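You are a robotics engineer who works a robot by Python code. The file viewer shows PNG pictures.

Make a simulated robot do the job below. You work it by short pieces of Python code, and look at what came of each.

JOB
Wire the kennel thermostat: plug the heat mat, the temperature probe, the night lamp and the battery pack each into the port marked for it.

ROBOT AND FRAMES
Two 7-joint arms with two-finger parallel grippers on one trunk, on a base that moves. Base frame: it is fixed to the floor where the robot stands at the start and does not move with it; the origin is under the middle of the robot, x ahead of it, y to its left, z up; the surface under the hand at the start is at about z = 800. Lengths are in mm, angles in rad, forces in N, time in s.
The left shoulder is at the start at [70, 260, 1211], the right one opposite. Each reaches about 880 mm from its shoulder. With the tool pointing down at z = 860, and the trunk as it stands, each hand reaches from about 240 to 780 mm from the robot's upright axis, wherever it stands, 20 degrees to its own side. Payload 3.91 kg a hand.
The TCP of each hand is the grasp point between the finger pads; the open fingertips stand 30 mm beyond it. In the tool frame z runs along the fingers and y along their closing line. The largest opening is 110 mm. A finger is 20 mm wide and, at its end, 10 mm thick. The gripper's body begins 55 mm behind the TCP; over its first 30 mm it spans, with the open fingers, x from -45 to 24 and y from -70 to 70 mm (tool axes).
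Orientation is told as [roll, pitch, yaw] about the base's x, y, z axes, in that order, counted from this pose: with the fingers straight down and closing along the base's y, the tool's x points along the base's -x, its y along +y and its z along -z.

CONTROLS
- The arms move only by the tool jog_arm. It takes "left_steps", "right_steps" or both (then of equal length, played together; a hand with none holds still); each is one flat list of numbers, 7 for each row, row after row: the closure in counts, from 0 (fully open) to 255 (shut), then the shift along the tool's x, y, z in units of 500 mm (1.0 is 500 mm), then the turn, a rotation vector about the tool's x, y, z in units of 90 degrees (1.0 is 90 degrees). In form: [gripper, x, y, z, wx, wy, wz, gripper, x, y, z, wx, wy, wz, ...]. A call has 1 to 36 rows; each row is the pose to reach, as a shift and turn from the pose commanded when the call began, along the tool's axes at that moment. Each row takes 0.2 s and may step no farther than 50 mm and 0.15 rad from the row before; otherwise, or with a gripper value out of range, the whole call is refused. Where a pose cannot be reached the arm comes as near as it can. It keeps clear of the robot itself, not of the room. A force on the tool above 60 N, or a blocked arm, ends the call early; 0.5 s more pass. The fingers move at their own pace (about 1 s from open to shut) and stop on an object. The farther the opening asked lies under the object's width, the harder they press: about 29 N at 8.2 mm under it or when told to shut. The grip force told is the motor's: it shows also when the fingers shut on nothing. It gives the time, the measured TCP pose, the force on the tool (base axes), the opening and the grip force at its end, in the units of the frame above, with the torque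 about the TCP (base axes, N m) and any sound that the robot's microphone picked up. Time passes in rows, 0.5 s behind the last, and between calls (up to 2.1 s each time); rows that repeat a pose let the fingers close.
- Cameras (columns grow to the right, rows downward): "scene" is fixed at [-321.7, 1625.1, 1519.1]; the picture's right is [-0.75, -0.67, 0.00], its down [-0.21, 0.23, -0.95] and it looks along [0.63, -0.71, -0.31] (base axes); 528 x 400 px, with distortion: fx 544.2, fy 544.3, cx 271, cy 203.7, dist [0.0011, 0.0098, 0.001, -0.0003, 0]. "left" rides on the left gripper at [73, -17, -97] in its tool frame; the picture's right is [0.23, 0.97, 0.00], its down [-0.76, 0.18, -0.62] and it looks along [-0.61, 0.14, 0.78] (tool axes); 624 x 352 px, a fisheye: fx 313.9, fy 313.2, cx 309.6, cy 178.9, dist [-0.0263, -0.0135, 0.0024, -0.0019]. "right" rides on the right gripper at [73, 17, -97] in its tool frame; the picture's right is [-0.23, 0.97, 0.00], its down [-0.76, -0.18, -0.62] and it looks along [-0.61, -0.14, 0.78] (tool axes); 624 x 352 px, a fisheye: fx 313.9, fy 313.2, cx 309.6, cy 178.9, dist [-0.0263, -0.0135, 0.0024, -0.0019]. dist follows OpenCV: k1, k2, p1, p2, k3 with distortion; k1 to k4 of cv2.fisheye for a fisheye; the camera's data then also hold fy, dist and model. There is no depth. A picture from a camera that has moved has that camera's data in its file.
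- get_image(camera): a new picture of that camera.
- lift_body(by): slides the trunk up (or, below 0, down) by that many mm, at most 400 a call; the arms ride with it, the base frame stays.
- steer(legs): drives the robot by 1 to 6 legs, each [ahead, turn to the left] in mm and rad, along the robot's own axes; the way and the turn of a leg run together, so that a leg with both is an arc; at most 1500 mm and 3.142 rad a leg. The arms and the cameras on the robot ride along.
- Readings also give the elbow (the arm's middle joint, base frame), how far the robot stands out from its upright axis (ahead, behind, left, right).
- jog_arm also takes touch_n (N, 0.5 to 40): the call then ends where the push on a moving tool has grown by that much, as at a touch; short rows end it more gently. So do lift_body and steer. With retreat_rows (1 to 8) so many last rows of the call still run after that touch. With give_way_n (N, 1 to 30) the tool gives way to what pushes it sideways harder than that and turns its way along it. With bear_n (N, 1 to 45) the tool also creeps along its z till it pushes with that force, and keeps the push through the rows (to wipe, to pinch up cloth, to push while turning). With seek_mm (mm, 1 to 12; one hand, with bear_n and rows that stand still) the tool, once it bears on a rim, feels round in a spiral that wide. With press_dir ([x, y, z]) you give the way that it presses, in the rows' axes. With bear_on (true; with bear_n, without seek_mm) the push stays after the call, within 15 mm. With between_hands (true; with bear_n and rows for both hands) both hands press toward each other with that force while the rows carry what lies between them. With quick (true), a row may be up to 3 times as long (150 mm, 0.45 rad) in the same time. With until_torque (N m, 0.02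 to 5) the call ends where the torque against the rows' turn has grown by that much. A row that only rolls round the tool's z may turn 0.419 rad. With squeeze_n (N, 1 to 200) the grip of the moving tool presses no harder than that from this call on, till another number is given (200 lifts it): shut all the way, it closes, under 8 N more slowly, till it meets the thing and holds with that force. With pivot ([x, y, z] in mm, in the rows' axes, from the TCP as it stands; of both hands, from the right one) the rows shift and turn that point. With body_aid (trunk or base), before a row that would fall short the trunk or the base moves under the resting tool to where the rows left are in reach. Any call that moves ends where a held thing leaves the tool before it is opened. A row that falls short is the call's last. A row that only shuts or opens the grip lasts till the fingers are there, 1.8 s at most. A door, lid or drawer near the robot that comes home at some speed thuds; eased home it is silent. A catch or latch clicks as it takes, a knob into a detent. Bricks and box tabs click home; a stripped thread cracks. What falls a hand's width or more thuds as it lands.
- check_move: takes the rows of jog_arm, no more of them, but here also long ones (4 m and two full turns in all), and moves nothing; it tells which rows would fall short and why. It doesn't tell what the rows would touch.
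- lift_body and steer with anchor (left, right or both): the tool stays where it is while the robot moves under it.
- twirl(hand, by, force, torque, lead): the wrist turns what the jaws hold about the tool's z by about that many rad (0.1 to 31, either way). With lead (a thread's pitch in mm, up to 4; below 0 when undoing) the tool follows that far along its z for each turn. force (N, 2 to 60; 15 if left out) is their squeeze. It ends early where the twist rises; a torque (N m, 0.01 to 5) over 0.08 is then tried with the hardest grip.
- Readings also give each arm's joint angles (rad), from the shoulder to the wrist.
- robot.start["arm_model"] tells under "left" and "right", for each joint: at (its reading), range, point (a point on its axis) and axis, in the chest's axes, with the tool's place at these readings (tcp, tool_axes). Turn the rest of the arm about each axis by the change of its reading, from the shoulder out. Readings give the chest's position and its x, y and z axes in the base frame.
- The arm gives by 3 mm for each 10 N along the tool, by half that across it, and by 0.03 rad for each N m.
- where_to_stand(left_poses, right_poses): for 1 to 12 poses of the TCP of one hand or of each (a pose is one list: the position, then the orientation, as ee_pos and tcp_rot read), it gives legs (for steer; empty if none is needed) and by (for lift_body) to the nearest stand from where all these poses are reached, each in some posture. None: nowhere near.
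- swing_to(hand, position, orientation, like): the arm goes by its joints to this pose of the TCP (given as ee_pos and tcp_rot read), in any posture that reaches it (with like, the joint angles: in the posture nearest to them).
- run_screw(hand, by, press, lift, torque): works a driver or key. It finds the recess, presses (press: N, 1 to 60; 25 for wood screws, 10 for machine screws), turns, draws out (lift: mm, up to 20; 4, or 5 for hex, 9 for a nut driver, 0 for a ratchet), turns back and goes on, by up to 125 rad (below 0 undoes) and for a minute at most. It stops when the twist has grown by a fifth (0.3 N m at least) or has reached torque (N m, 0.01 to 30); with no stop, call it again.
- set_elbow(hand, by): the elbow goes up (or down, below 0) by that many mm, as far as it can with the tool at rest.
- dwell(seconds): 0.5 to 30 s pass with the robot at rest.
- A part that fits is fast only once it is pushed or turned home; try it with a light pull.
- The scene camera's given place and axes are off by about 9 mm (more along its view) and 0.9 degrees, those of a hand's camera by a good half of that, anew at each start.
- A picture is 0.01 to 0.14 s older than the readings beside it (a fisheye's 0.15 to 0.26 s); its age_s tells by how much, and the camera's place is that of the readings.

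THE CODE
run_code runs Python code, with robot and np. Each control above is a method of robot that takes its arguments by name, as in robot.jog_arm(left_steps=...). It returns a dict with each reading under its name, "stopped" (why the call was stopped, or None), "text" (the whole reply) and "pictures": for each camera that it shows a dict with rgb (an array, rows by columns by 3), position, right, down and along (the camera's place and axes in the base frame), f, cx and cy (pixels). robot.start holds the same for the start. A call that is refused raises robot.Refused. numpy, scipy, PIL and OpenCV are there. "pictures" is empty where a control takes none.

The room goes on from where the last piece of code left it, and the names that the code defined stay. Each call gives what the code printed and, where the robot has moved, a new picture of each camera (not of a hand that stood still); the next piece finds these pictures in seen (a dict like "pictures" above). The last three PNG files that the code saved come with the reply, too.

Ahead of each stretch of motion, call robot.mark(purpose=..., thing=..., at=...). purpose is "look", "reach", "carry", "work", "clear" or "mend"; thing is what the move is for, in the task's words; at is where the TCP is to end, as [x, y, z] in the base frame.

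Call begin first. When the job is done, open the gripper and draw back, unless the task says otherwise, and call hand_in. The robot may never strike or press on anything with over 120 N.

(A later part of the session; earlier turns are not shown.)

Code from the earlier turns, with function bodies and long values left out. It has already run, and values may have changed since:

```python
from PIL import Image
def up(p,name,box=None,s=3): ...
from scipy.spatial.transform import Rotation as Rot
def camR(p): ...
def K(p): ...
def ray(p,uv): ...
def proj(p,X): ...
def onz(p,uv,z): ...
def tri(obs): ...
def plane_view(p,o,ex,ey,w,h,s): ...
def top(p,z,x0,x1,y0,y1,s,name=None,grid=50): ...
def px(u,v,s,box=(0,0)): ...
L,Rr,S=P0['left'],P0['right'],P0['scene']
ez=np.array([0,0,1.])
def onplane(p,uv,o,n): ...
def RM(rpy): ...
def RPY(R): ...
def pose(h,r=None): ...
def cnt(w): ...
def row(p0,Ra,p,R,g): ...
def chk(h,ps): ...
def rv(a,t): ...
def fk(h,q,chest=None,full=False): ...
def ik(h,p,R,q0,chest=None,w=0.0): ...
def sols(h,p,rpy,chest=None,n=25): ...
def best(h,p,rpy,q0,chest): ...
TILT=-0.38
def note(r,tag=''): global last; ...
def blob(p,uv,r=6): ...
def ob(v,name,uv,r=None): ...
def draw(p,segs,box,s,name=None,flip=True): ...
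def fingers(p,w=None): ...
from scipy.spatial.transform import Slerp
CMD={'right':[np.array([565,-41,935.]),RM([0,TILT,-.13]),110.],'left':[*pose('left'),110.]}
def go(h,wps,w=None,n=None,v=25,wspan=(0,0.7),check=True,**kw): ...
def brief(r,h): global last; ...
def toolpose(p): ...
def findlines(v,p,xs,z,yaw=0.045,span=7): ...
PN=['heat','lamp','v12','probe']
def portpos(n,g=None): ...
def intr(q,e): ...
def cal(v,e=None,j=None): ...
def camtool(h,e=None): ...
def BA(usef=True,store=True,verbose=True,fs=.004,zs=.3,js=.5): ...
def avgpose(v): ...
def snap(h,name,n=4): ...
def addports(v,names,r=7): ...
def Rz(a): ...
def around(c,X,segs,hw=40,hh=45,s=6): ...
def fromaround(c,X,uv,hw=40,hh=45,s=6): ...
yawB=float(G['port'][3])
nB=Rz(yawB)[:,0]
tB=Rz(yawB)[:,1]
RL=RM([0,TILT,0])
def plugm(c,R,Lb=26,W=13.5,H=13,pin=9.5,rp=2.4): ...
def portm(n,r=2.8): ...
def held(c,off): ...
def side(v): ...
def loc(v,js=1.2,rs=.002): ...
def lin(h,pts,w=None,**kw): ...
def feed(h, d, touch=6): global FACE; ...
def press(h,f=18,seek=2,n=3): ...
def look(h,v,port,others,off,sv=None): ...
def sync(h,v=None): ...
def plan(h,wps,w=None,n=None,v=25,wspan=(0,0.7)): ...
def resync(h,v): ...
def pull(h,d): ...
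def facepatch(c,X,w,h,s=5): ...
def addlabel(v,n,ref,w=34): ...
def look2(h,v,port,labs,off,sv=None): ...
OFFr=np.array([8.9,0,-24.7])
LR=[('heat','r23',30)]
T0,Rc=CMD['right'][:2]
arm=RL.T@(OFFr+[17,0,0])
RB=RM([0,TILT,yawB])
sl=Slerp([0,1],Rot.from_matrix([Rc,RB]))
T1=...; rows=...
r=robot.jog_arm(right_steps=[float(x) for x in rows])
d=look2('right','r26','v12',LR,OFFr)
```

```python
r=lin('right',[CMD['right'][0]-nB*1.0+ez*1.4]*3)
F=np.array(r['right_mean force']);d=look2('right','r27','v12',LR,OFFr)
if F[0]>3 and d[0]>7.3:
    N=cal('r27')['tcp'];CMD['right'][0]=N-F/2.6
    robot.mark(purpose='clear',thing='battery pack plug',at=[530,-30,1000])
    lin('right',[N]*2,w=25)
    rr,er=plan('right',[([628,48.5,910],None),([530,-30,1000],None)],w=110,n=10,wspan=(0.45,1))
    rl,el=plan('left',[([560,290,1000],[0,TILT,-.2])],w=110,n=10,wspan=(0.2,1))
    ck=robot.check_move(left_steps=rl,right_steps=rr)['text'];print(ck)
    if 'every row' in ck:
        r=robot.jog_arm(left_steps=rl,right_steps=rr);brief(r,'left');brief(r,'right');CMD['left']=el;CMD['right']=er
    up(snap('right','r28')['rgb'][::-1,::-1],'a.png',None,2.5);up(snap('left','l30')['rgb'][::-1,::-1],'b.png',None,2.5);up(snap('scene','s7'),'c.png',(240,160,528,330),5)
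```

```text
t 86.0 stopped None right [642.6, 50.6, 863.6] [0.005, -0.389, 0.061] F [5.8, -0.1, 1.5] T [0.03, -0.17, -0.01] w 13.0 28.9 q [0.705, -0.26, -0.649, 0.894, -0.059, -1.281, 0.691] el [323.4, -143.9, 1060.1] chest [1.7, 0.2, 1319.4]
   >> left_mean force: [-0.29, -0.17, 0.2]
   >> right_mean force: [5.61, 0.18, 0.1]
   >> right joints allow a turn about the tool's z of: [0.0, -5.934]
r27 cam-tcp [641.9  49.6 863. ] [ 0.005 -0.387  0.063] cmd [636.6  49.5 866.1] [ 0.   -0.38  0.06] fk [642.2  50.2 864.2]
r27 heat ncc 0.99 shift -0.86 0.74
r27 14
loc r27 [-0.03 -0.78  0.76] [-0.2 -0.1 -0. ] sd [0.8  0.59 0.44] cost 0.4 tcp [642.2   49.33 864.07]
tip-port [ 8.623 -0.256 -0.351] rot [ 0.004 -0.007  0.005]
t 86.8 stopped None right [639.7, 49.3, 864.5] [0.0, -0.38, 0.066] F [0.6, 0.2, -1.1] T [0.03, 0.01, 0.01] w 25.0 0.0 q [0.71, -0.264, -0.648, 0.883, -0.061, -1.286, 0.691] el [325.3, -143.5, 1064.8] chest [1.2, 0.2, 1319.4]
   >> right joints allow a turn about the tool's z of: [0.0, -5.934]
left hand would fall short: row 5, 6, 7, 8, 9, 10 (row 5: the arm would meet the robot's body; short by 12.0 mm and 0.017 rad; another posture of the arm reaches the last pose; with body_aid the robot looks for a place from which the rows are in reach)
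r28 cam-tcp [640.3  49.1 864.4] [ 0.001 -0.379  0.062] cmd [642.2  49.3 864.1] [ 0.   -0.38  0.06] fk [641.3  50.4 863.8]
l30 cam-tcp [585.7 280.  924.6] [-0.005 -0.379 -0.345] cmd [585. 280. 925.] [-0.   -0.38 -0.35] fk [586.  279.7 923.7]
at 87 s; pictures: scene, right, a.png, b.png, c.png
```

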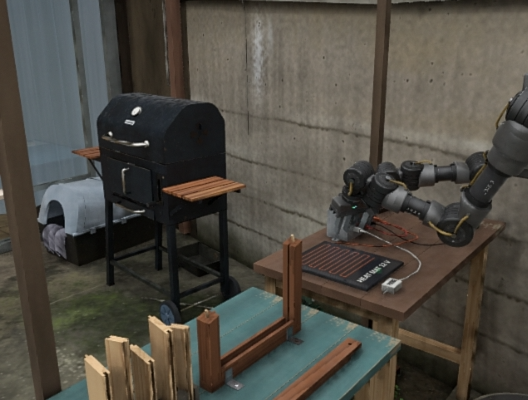

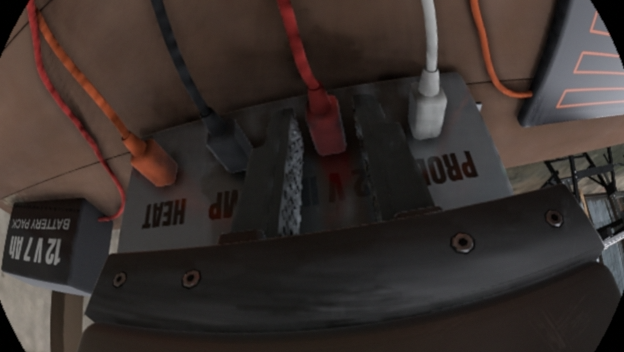

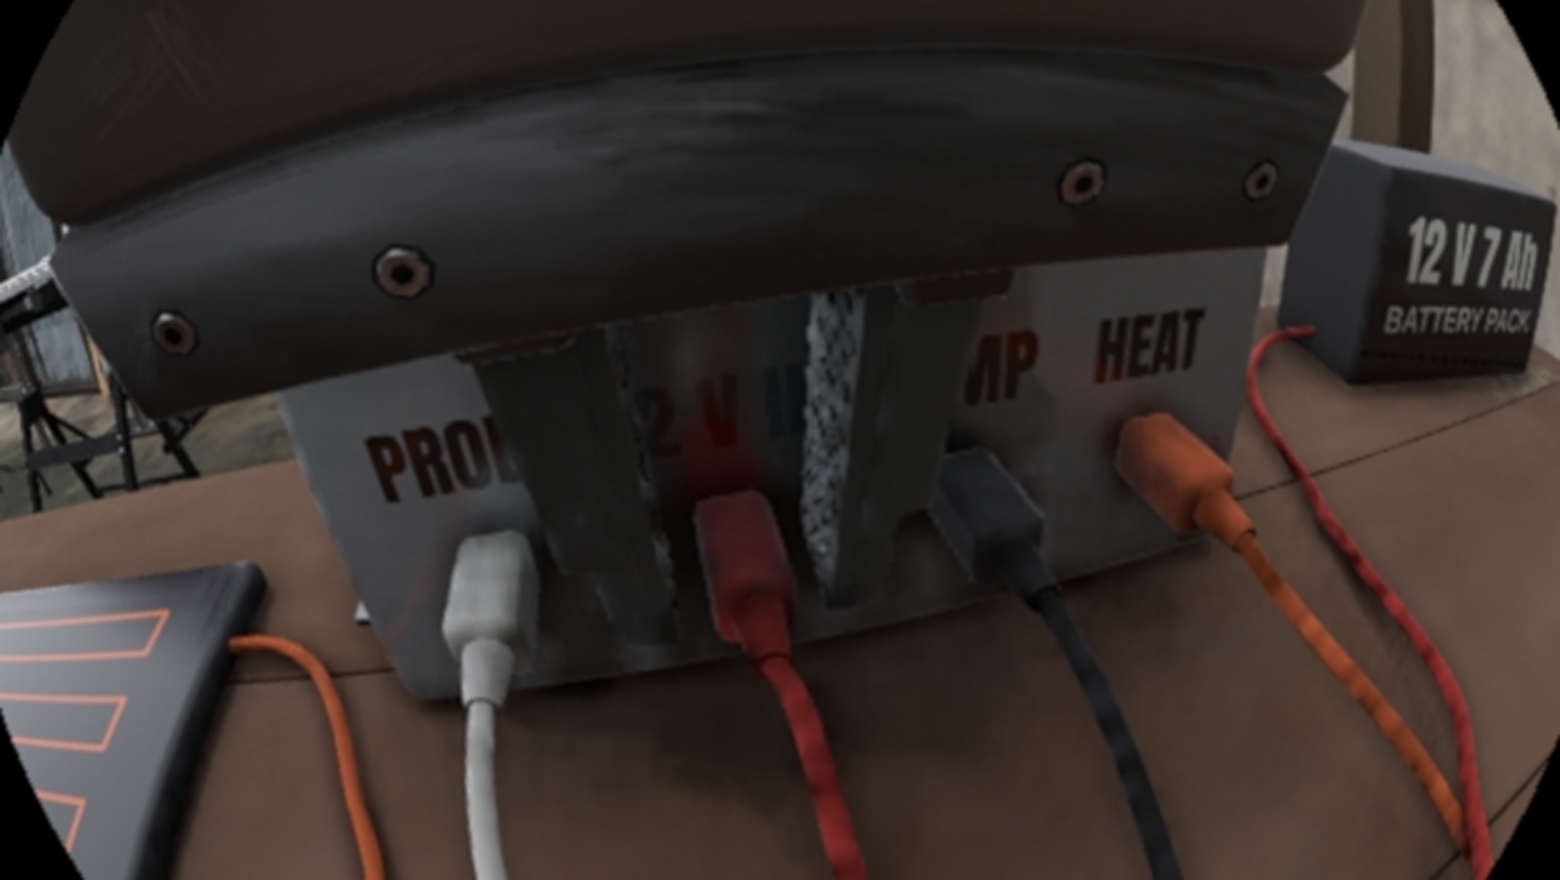

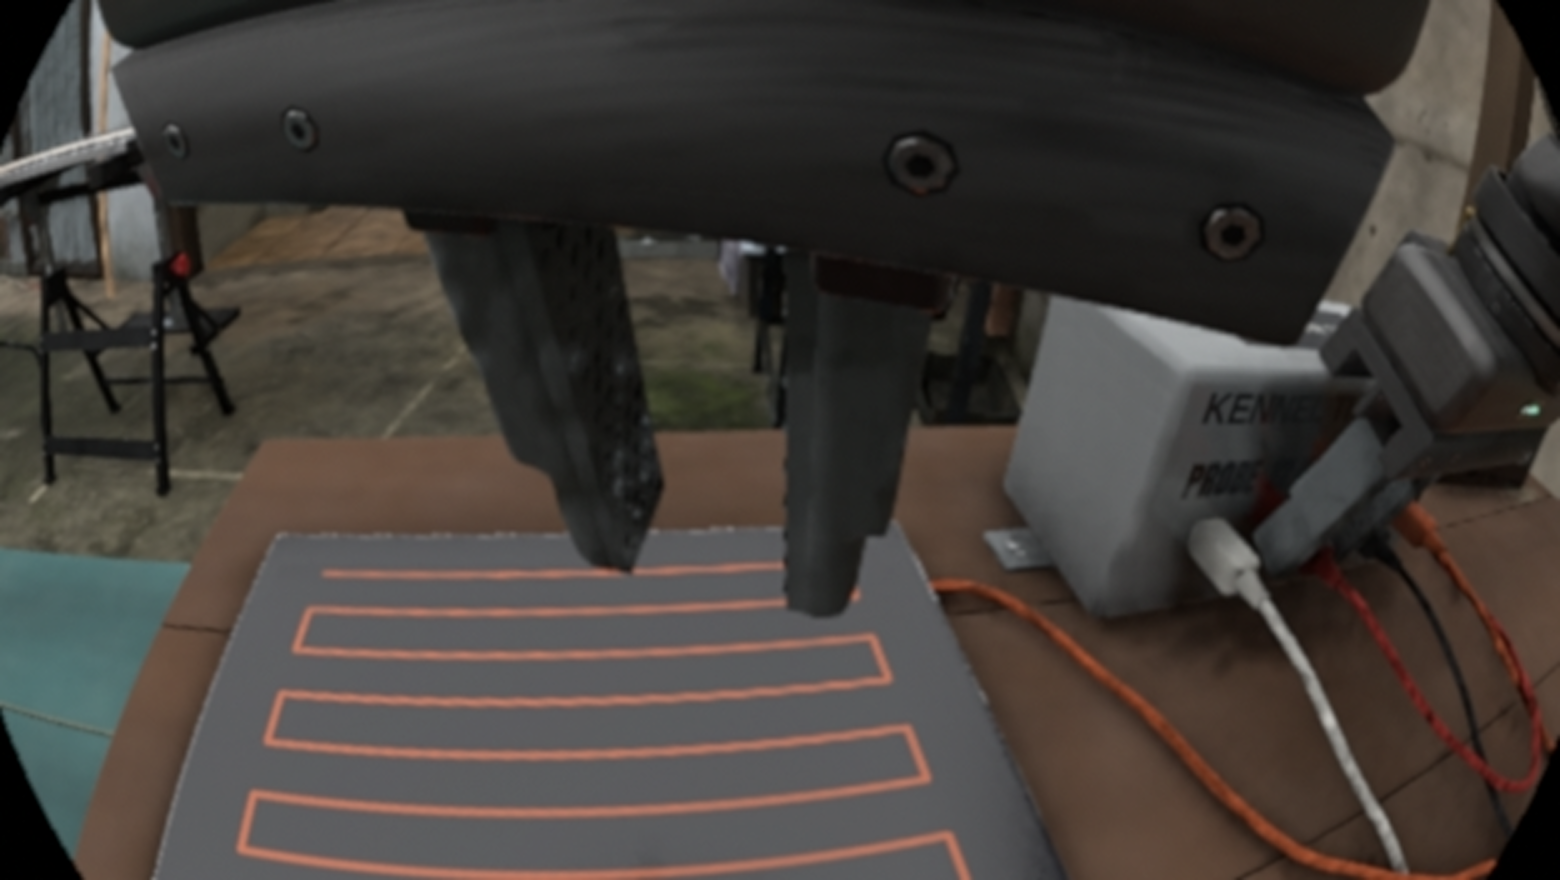

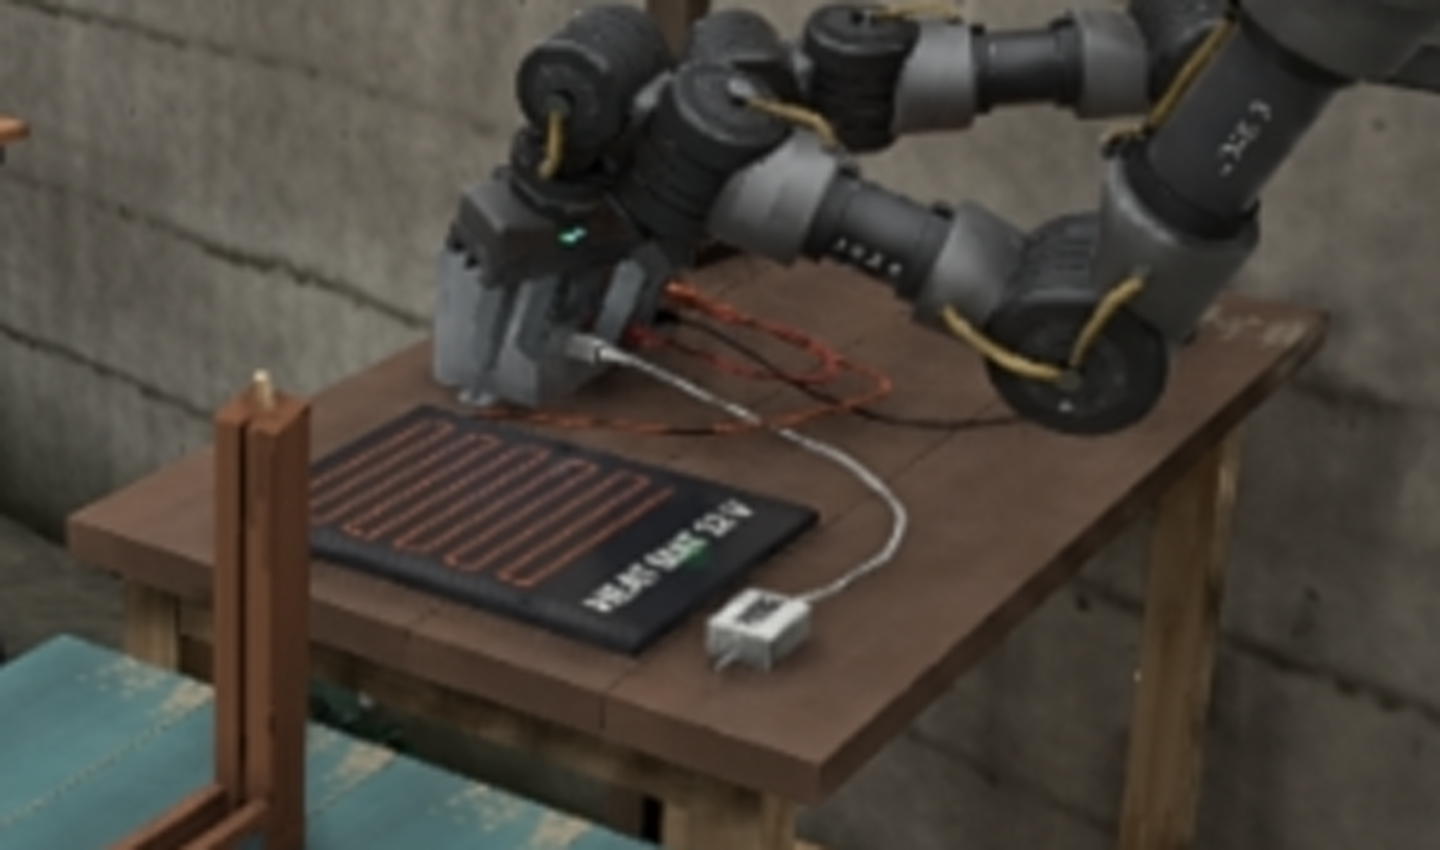

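```python
CMD['right'][0]=np.array([640.2,49.3,864.3])
rr,er=plan('right',[([626,48.5,910],None),([560,-90,980],[0,-.55,.15])],w=110,n=11,wspan=(0.45,1))
rl,el=plan('left',[([585,295,980],[0,-.55,-.3])],w=110,n=11,wspan=(0.2,1))
ck=robot.check_move(left_steps=rl,right_steps=rr)['text'];print(ck)
if 'every row' in ck:
    robot.mark(purpose='clear',thing='battery pack plug',at=[560,-90,980])
    r=robot.jog_arm(left_steps=rl,right_steps=rr);brief(r,'left');brief(r,'right');CMD['left']=el;CMD['right']=er
    up(snap('right','r29')['rgb'][::-1,::-1],'a.png',None,2.5);snap('left','l31')
    X=portpos('lamp')+tB*23-nB*12
    sg=sum([plugm(portpos(n)-nB*14,Rz(yawB))[:1] for n in PN],[])
    Image.fromarray(np.vstack([around(cal('r29'),X,[],110,55,6)[::-1,::-1],around(cal('l31'),X,[],66,40,10)[::-1,::-1]])).save('b.png')
    s=snap('scene','s8');Image.fromarray(np.vstack([draw(p,[],(240,170,528,310),4.5) for p in(S,s)])).save('c.png')
```

```text
every row is in reach
t 89.4 stopped None left [585.1, 296.1, 978.9] [-0.009, -0.552, -0.296] F [-0.2, 0.2, -0.4] T [0.02, -0.01, 0.01] w 109.8 0.0 q [0.428, -0.206, 0.41, 1.873, -0.01, -1.765, -0.674] el [254.7, 196.4, 992.6] chest [0.8, -0.3, 1318.9]
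   >> left joints allow a turn about the tool's z of: [0.0, -0.175]
   >> right joints allow a turn about the tool's z of: [3.316, -1.571]
t 89.4 stopped None right [561.8, -89.9, 978.9] [0.002, -0.549, 0.158] F [-0.6, -0.1, -0.6] T [0.01, -0.01, 0.02] w 109.8 0.1 q [0.37, -0.033, -0.407, 1.88, -0.166, -1.705, 0.424] el [232.7, -237.2, 976.8] chest [0.8, -0.3, 1318.9]
   >> left joints allow a turn about the tool's z of: [0.0, -0.175]
   >> right joints allow a turn about the tool's z of: [3.316, -1.571]
r29 cam-tcp [560.7 -91.5 979. ] [-0.001 -0.546  0.156] cmd [560. -90. 980.] [ 0.   -0.55  0.15] fk [561.5 -90.6 977.8]
l31 cam-tcp [584.6 296.6 979. ] [-0.008 -0.548 -0.294] cmd [585. 295. 980.] [-0.   -0.55 -0.3 ] fk [585.3 295.4 978.9]
at 89 s; pictures: scene, right, left, a.png, b.png, c.png
```

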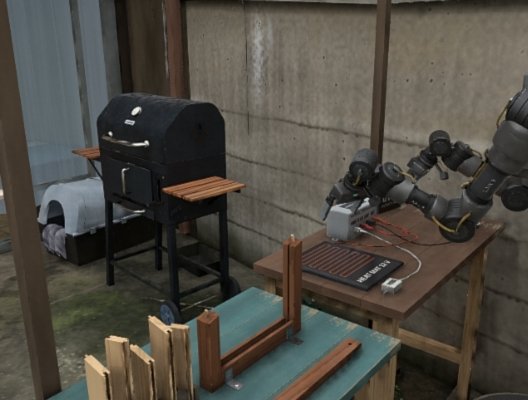

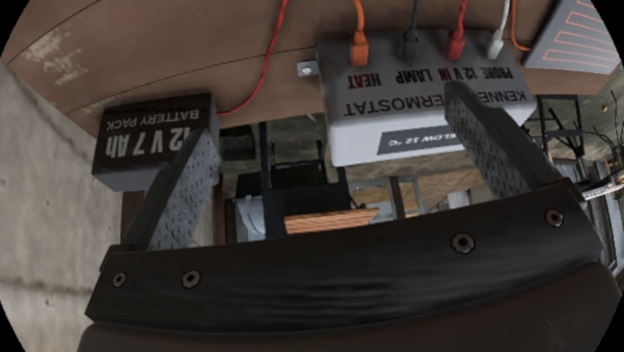

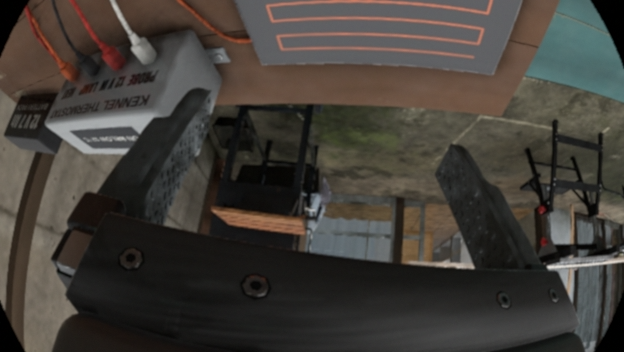

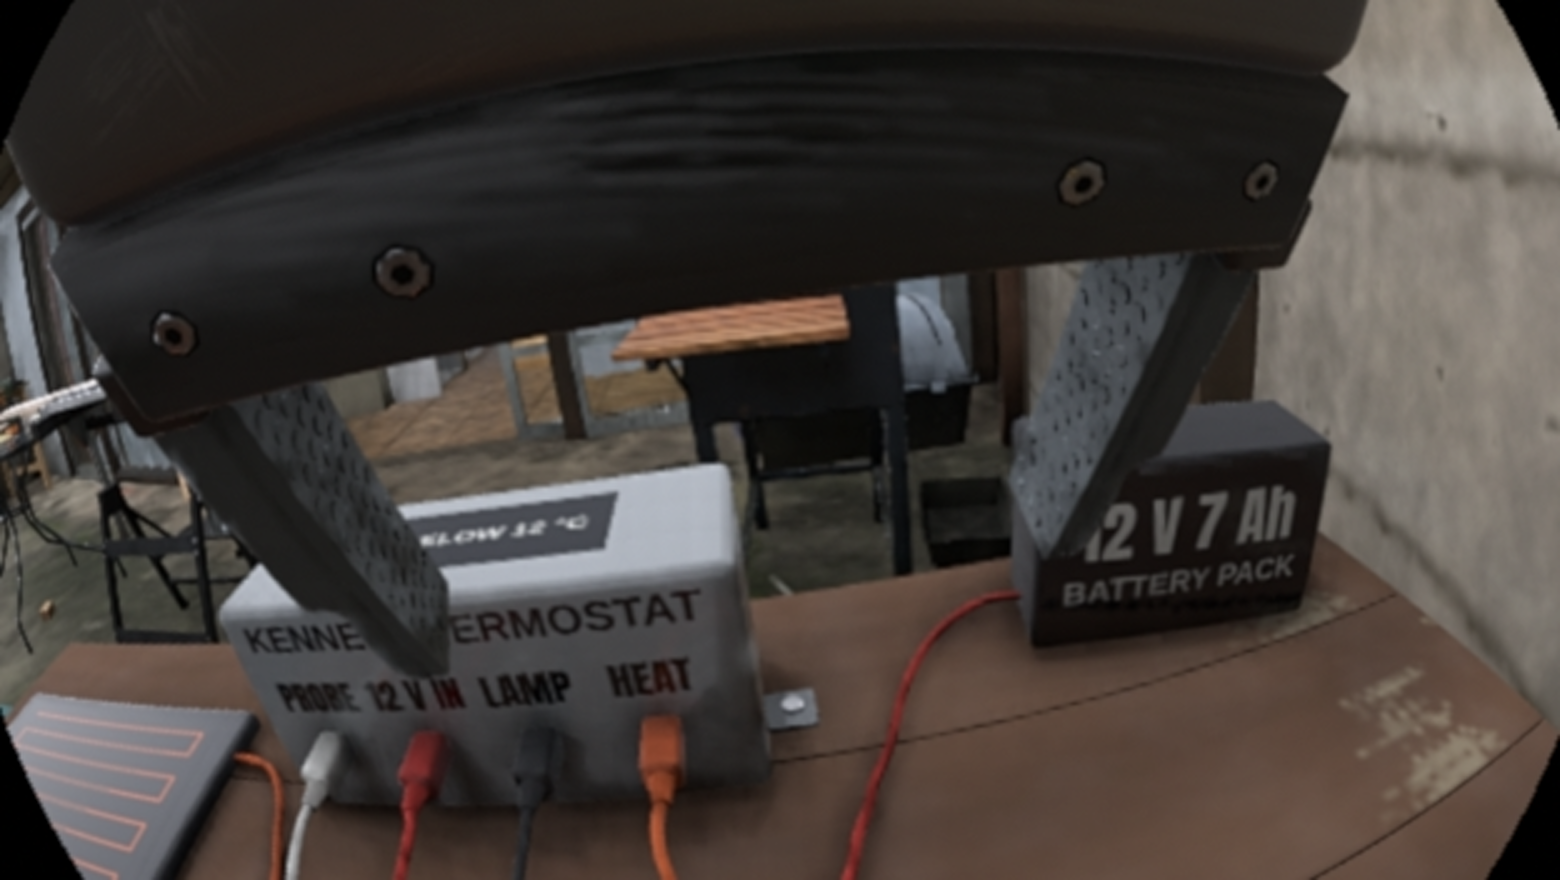

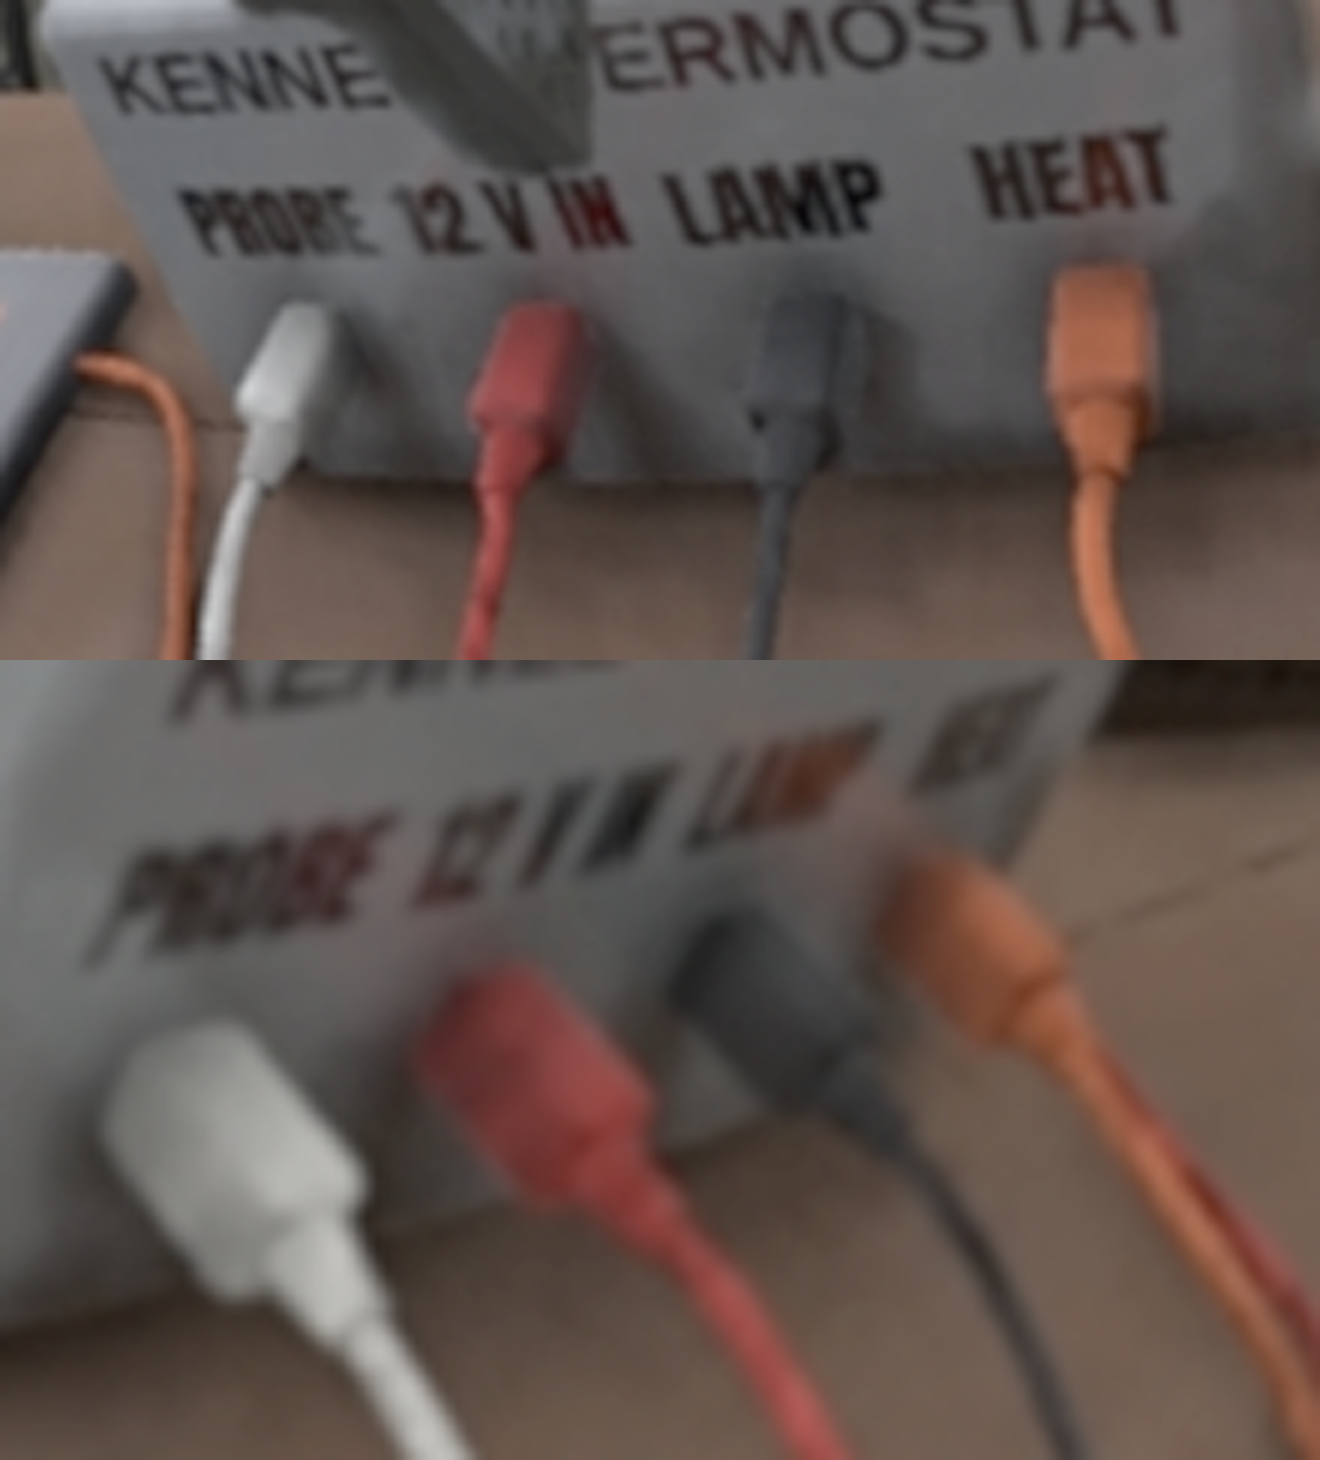

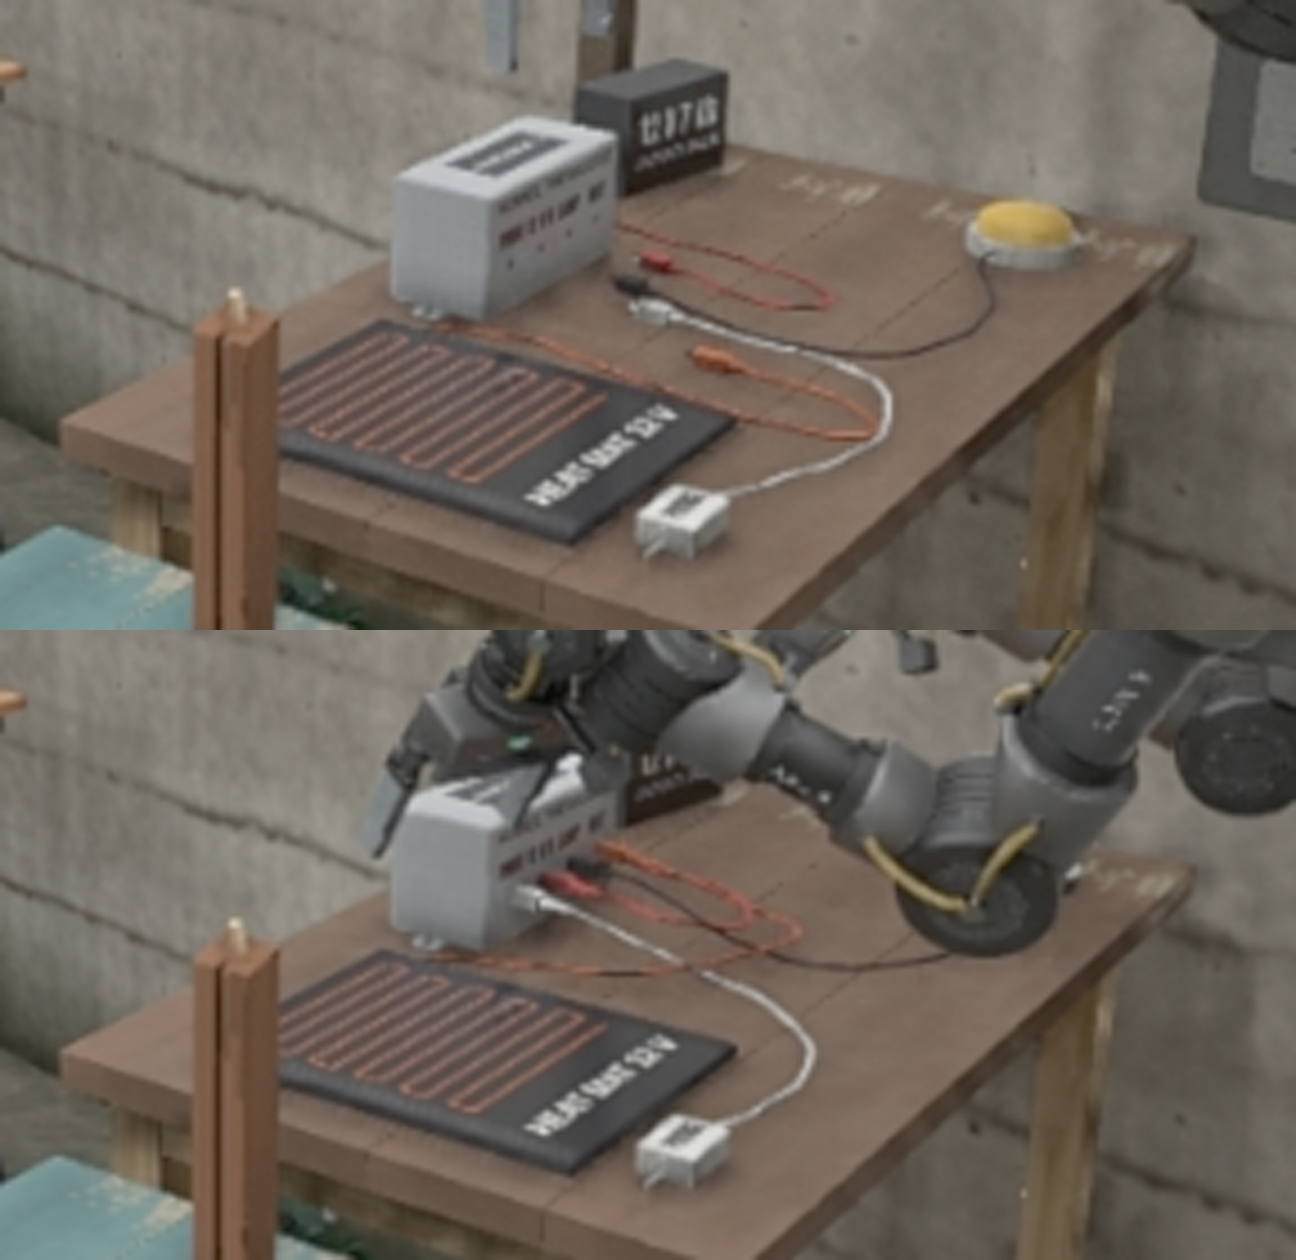

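Request:
hand_in()

```text
Handed in.
```

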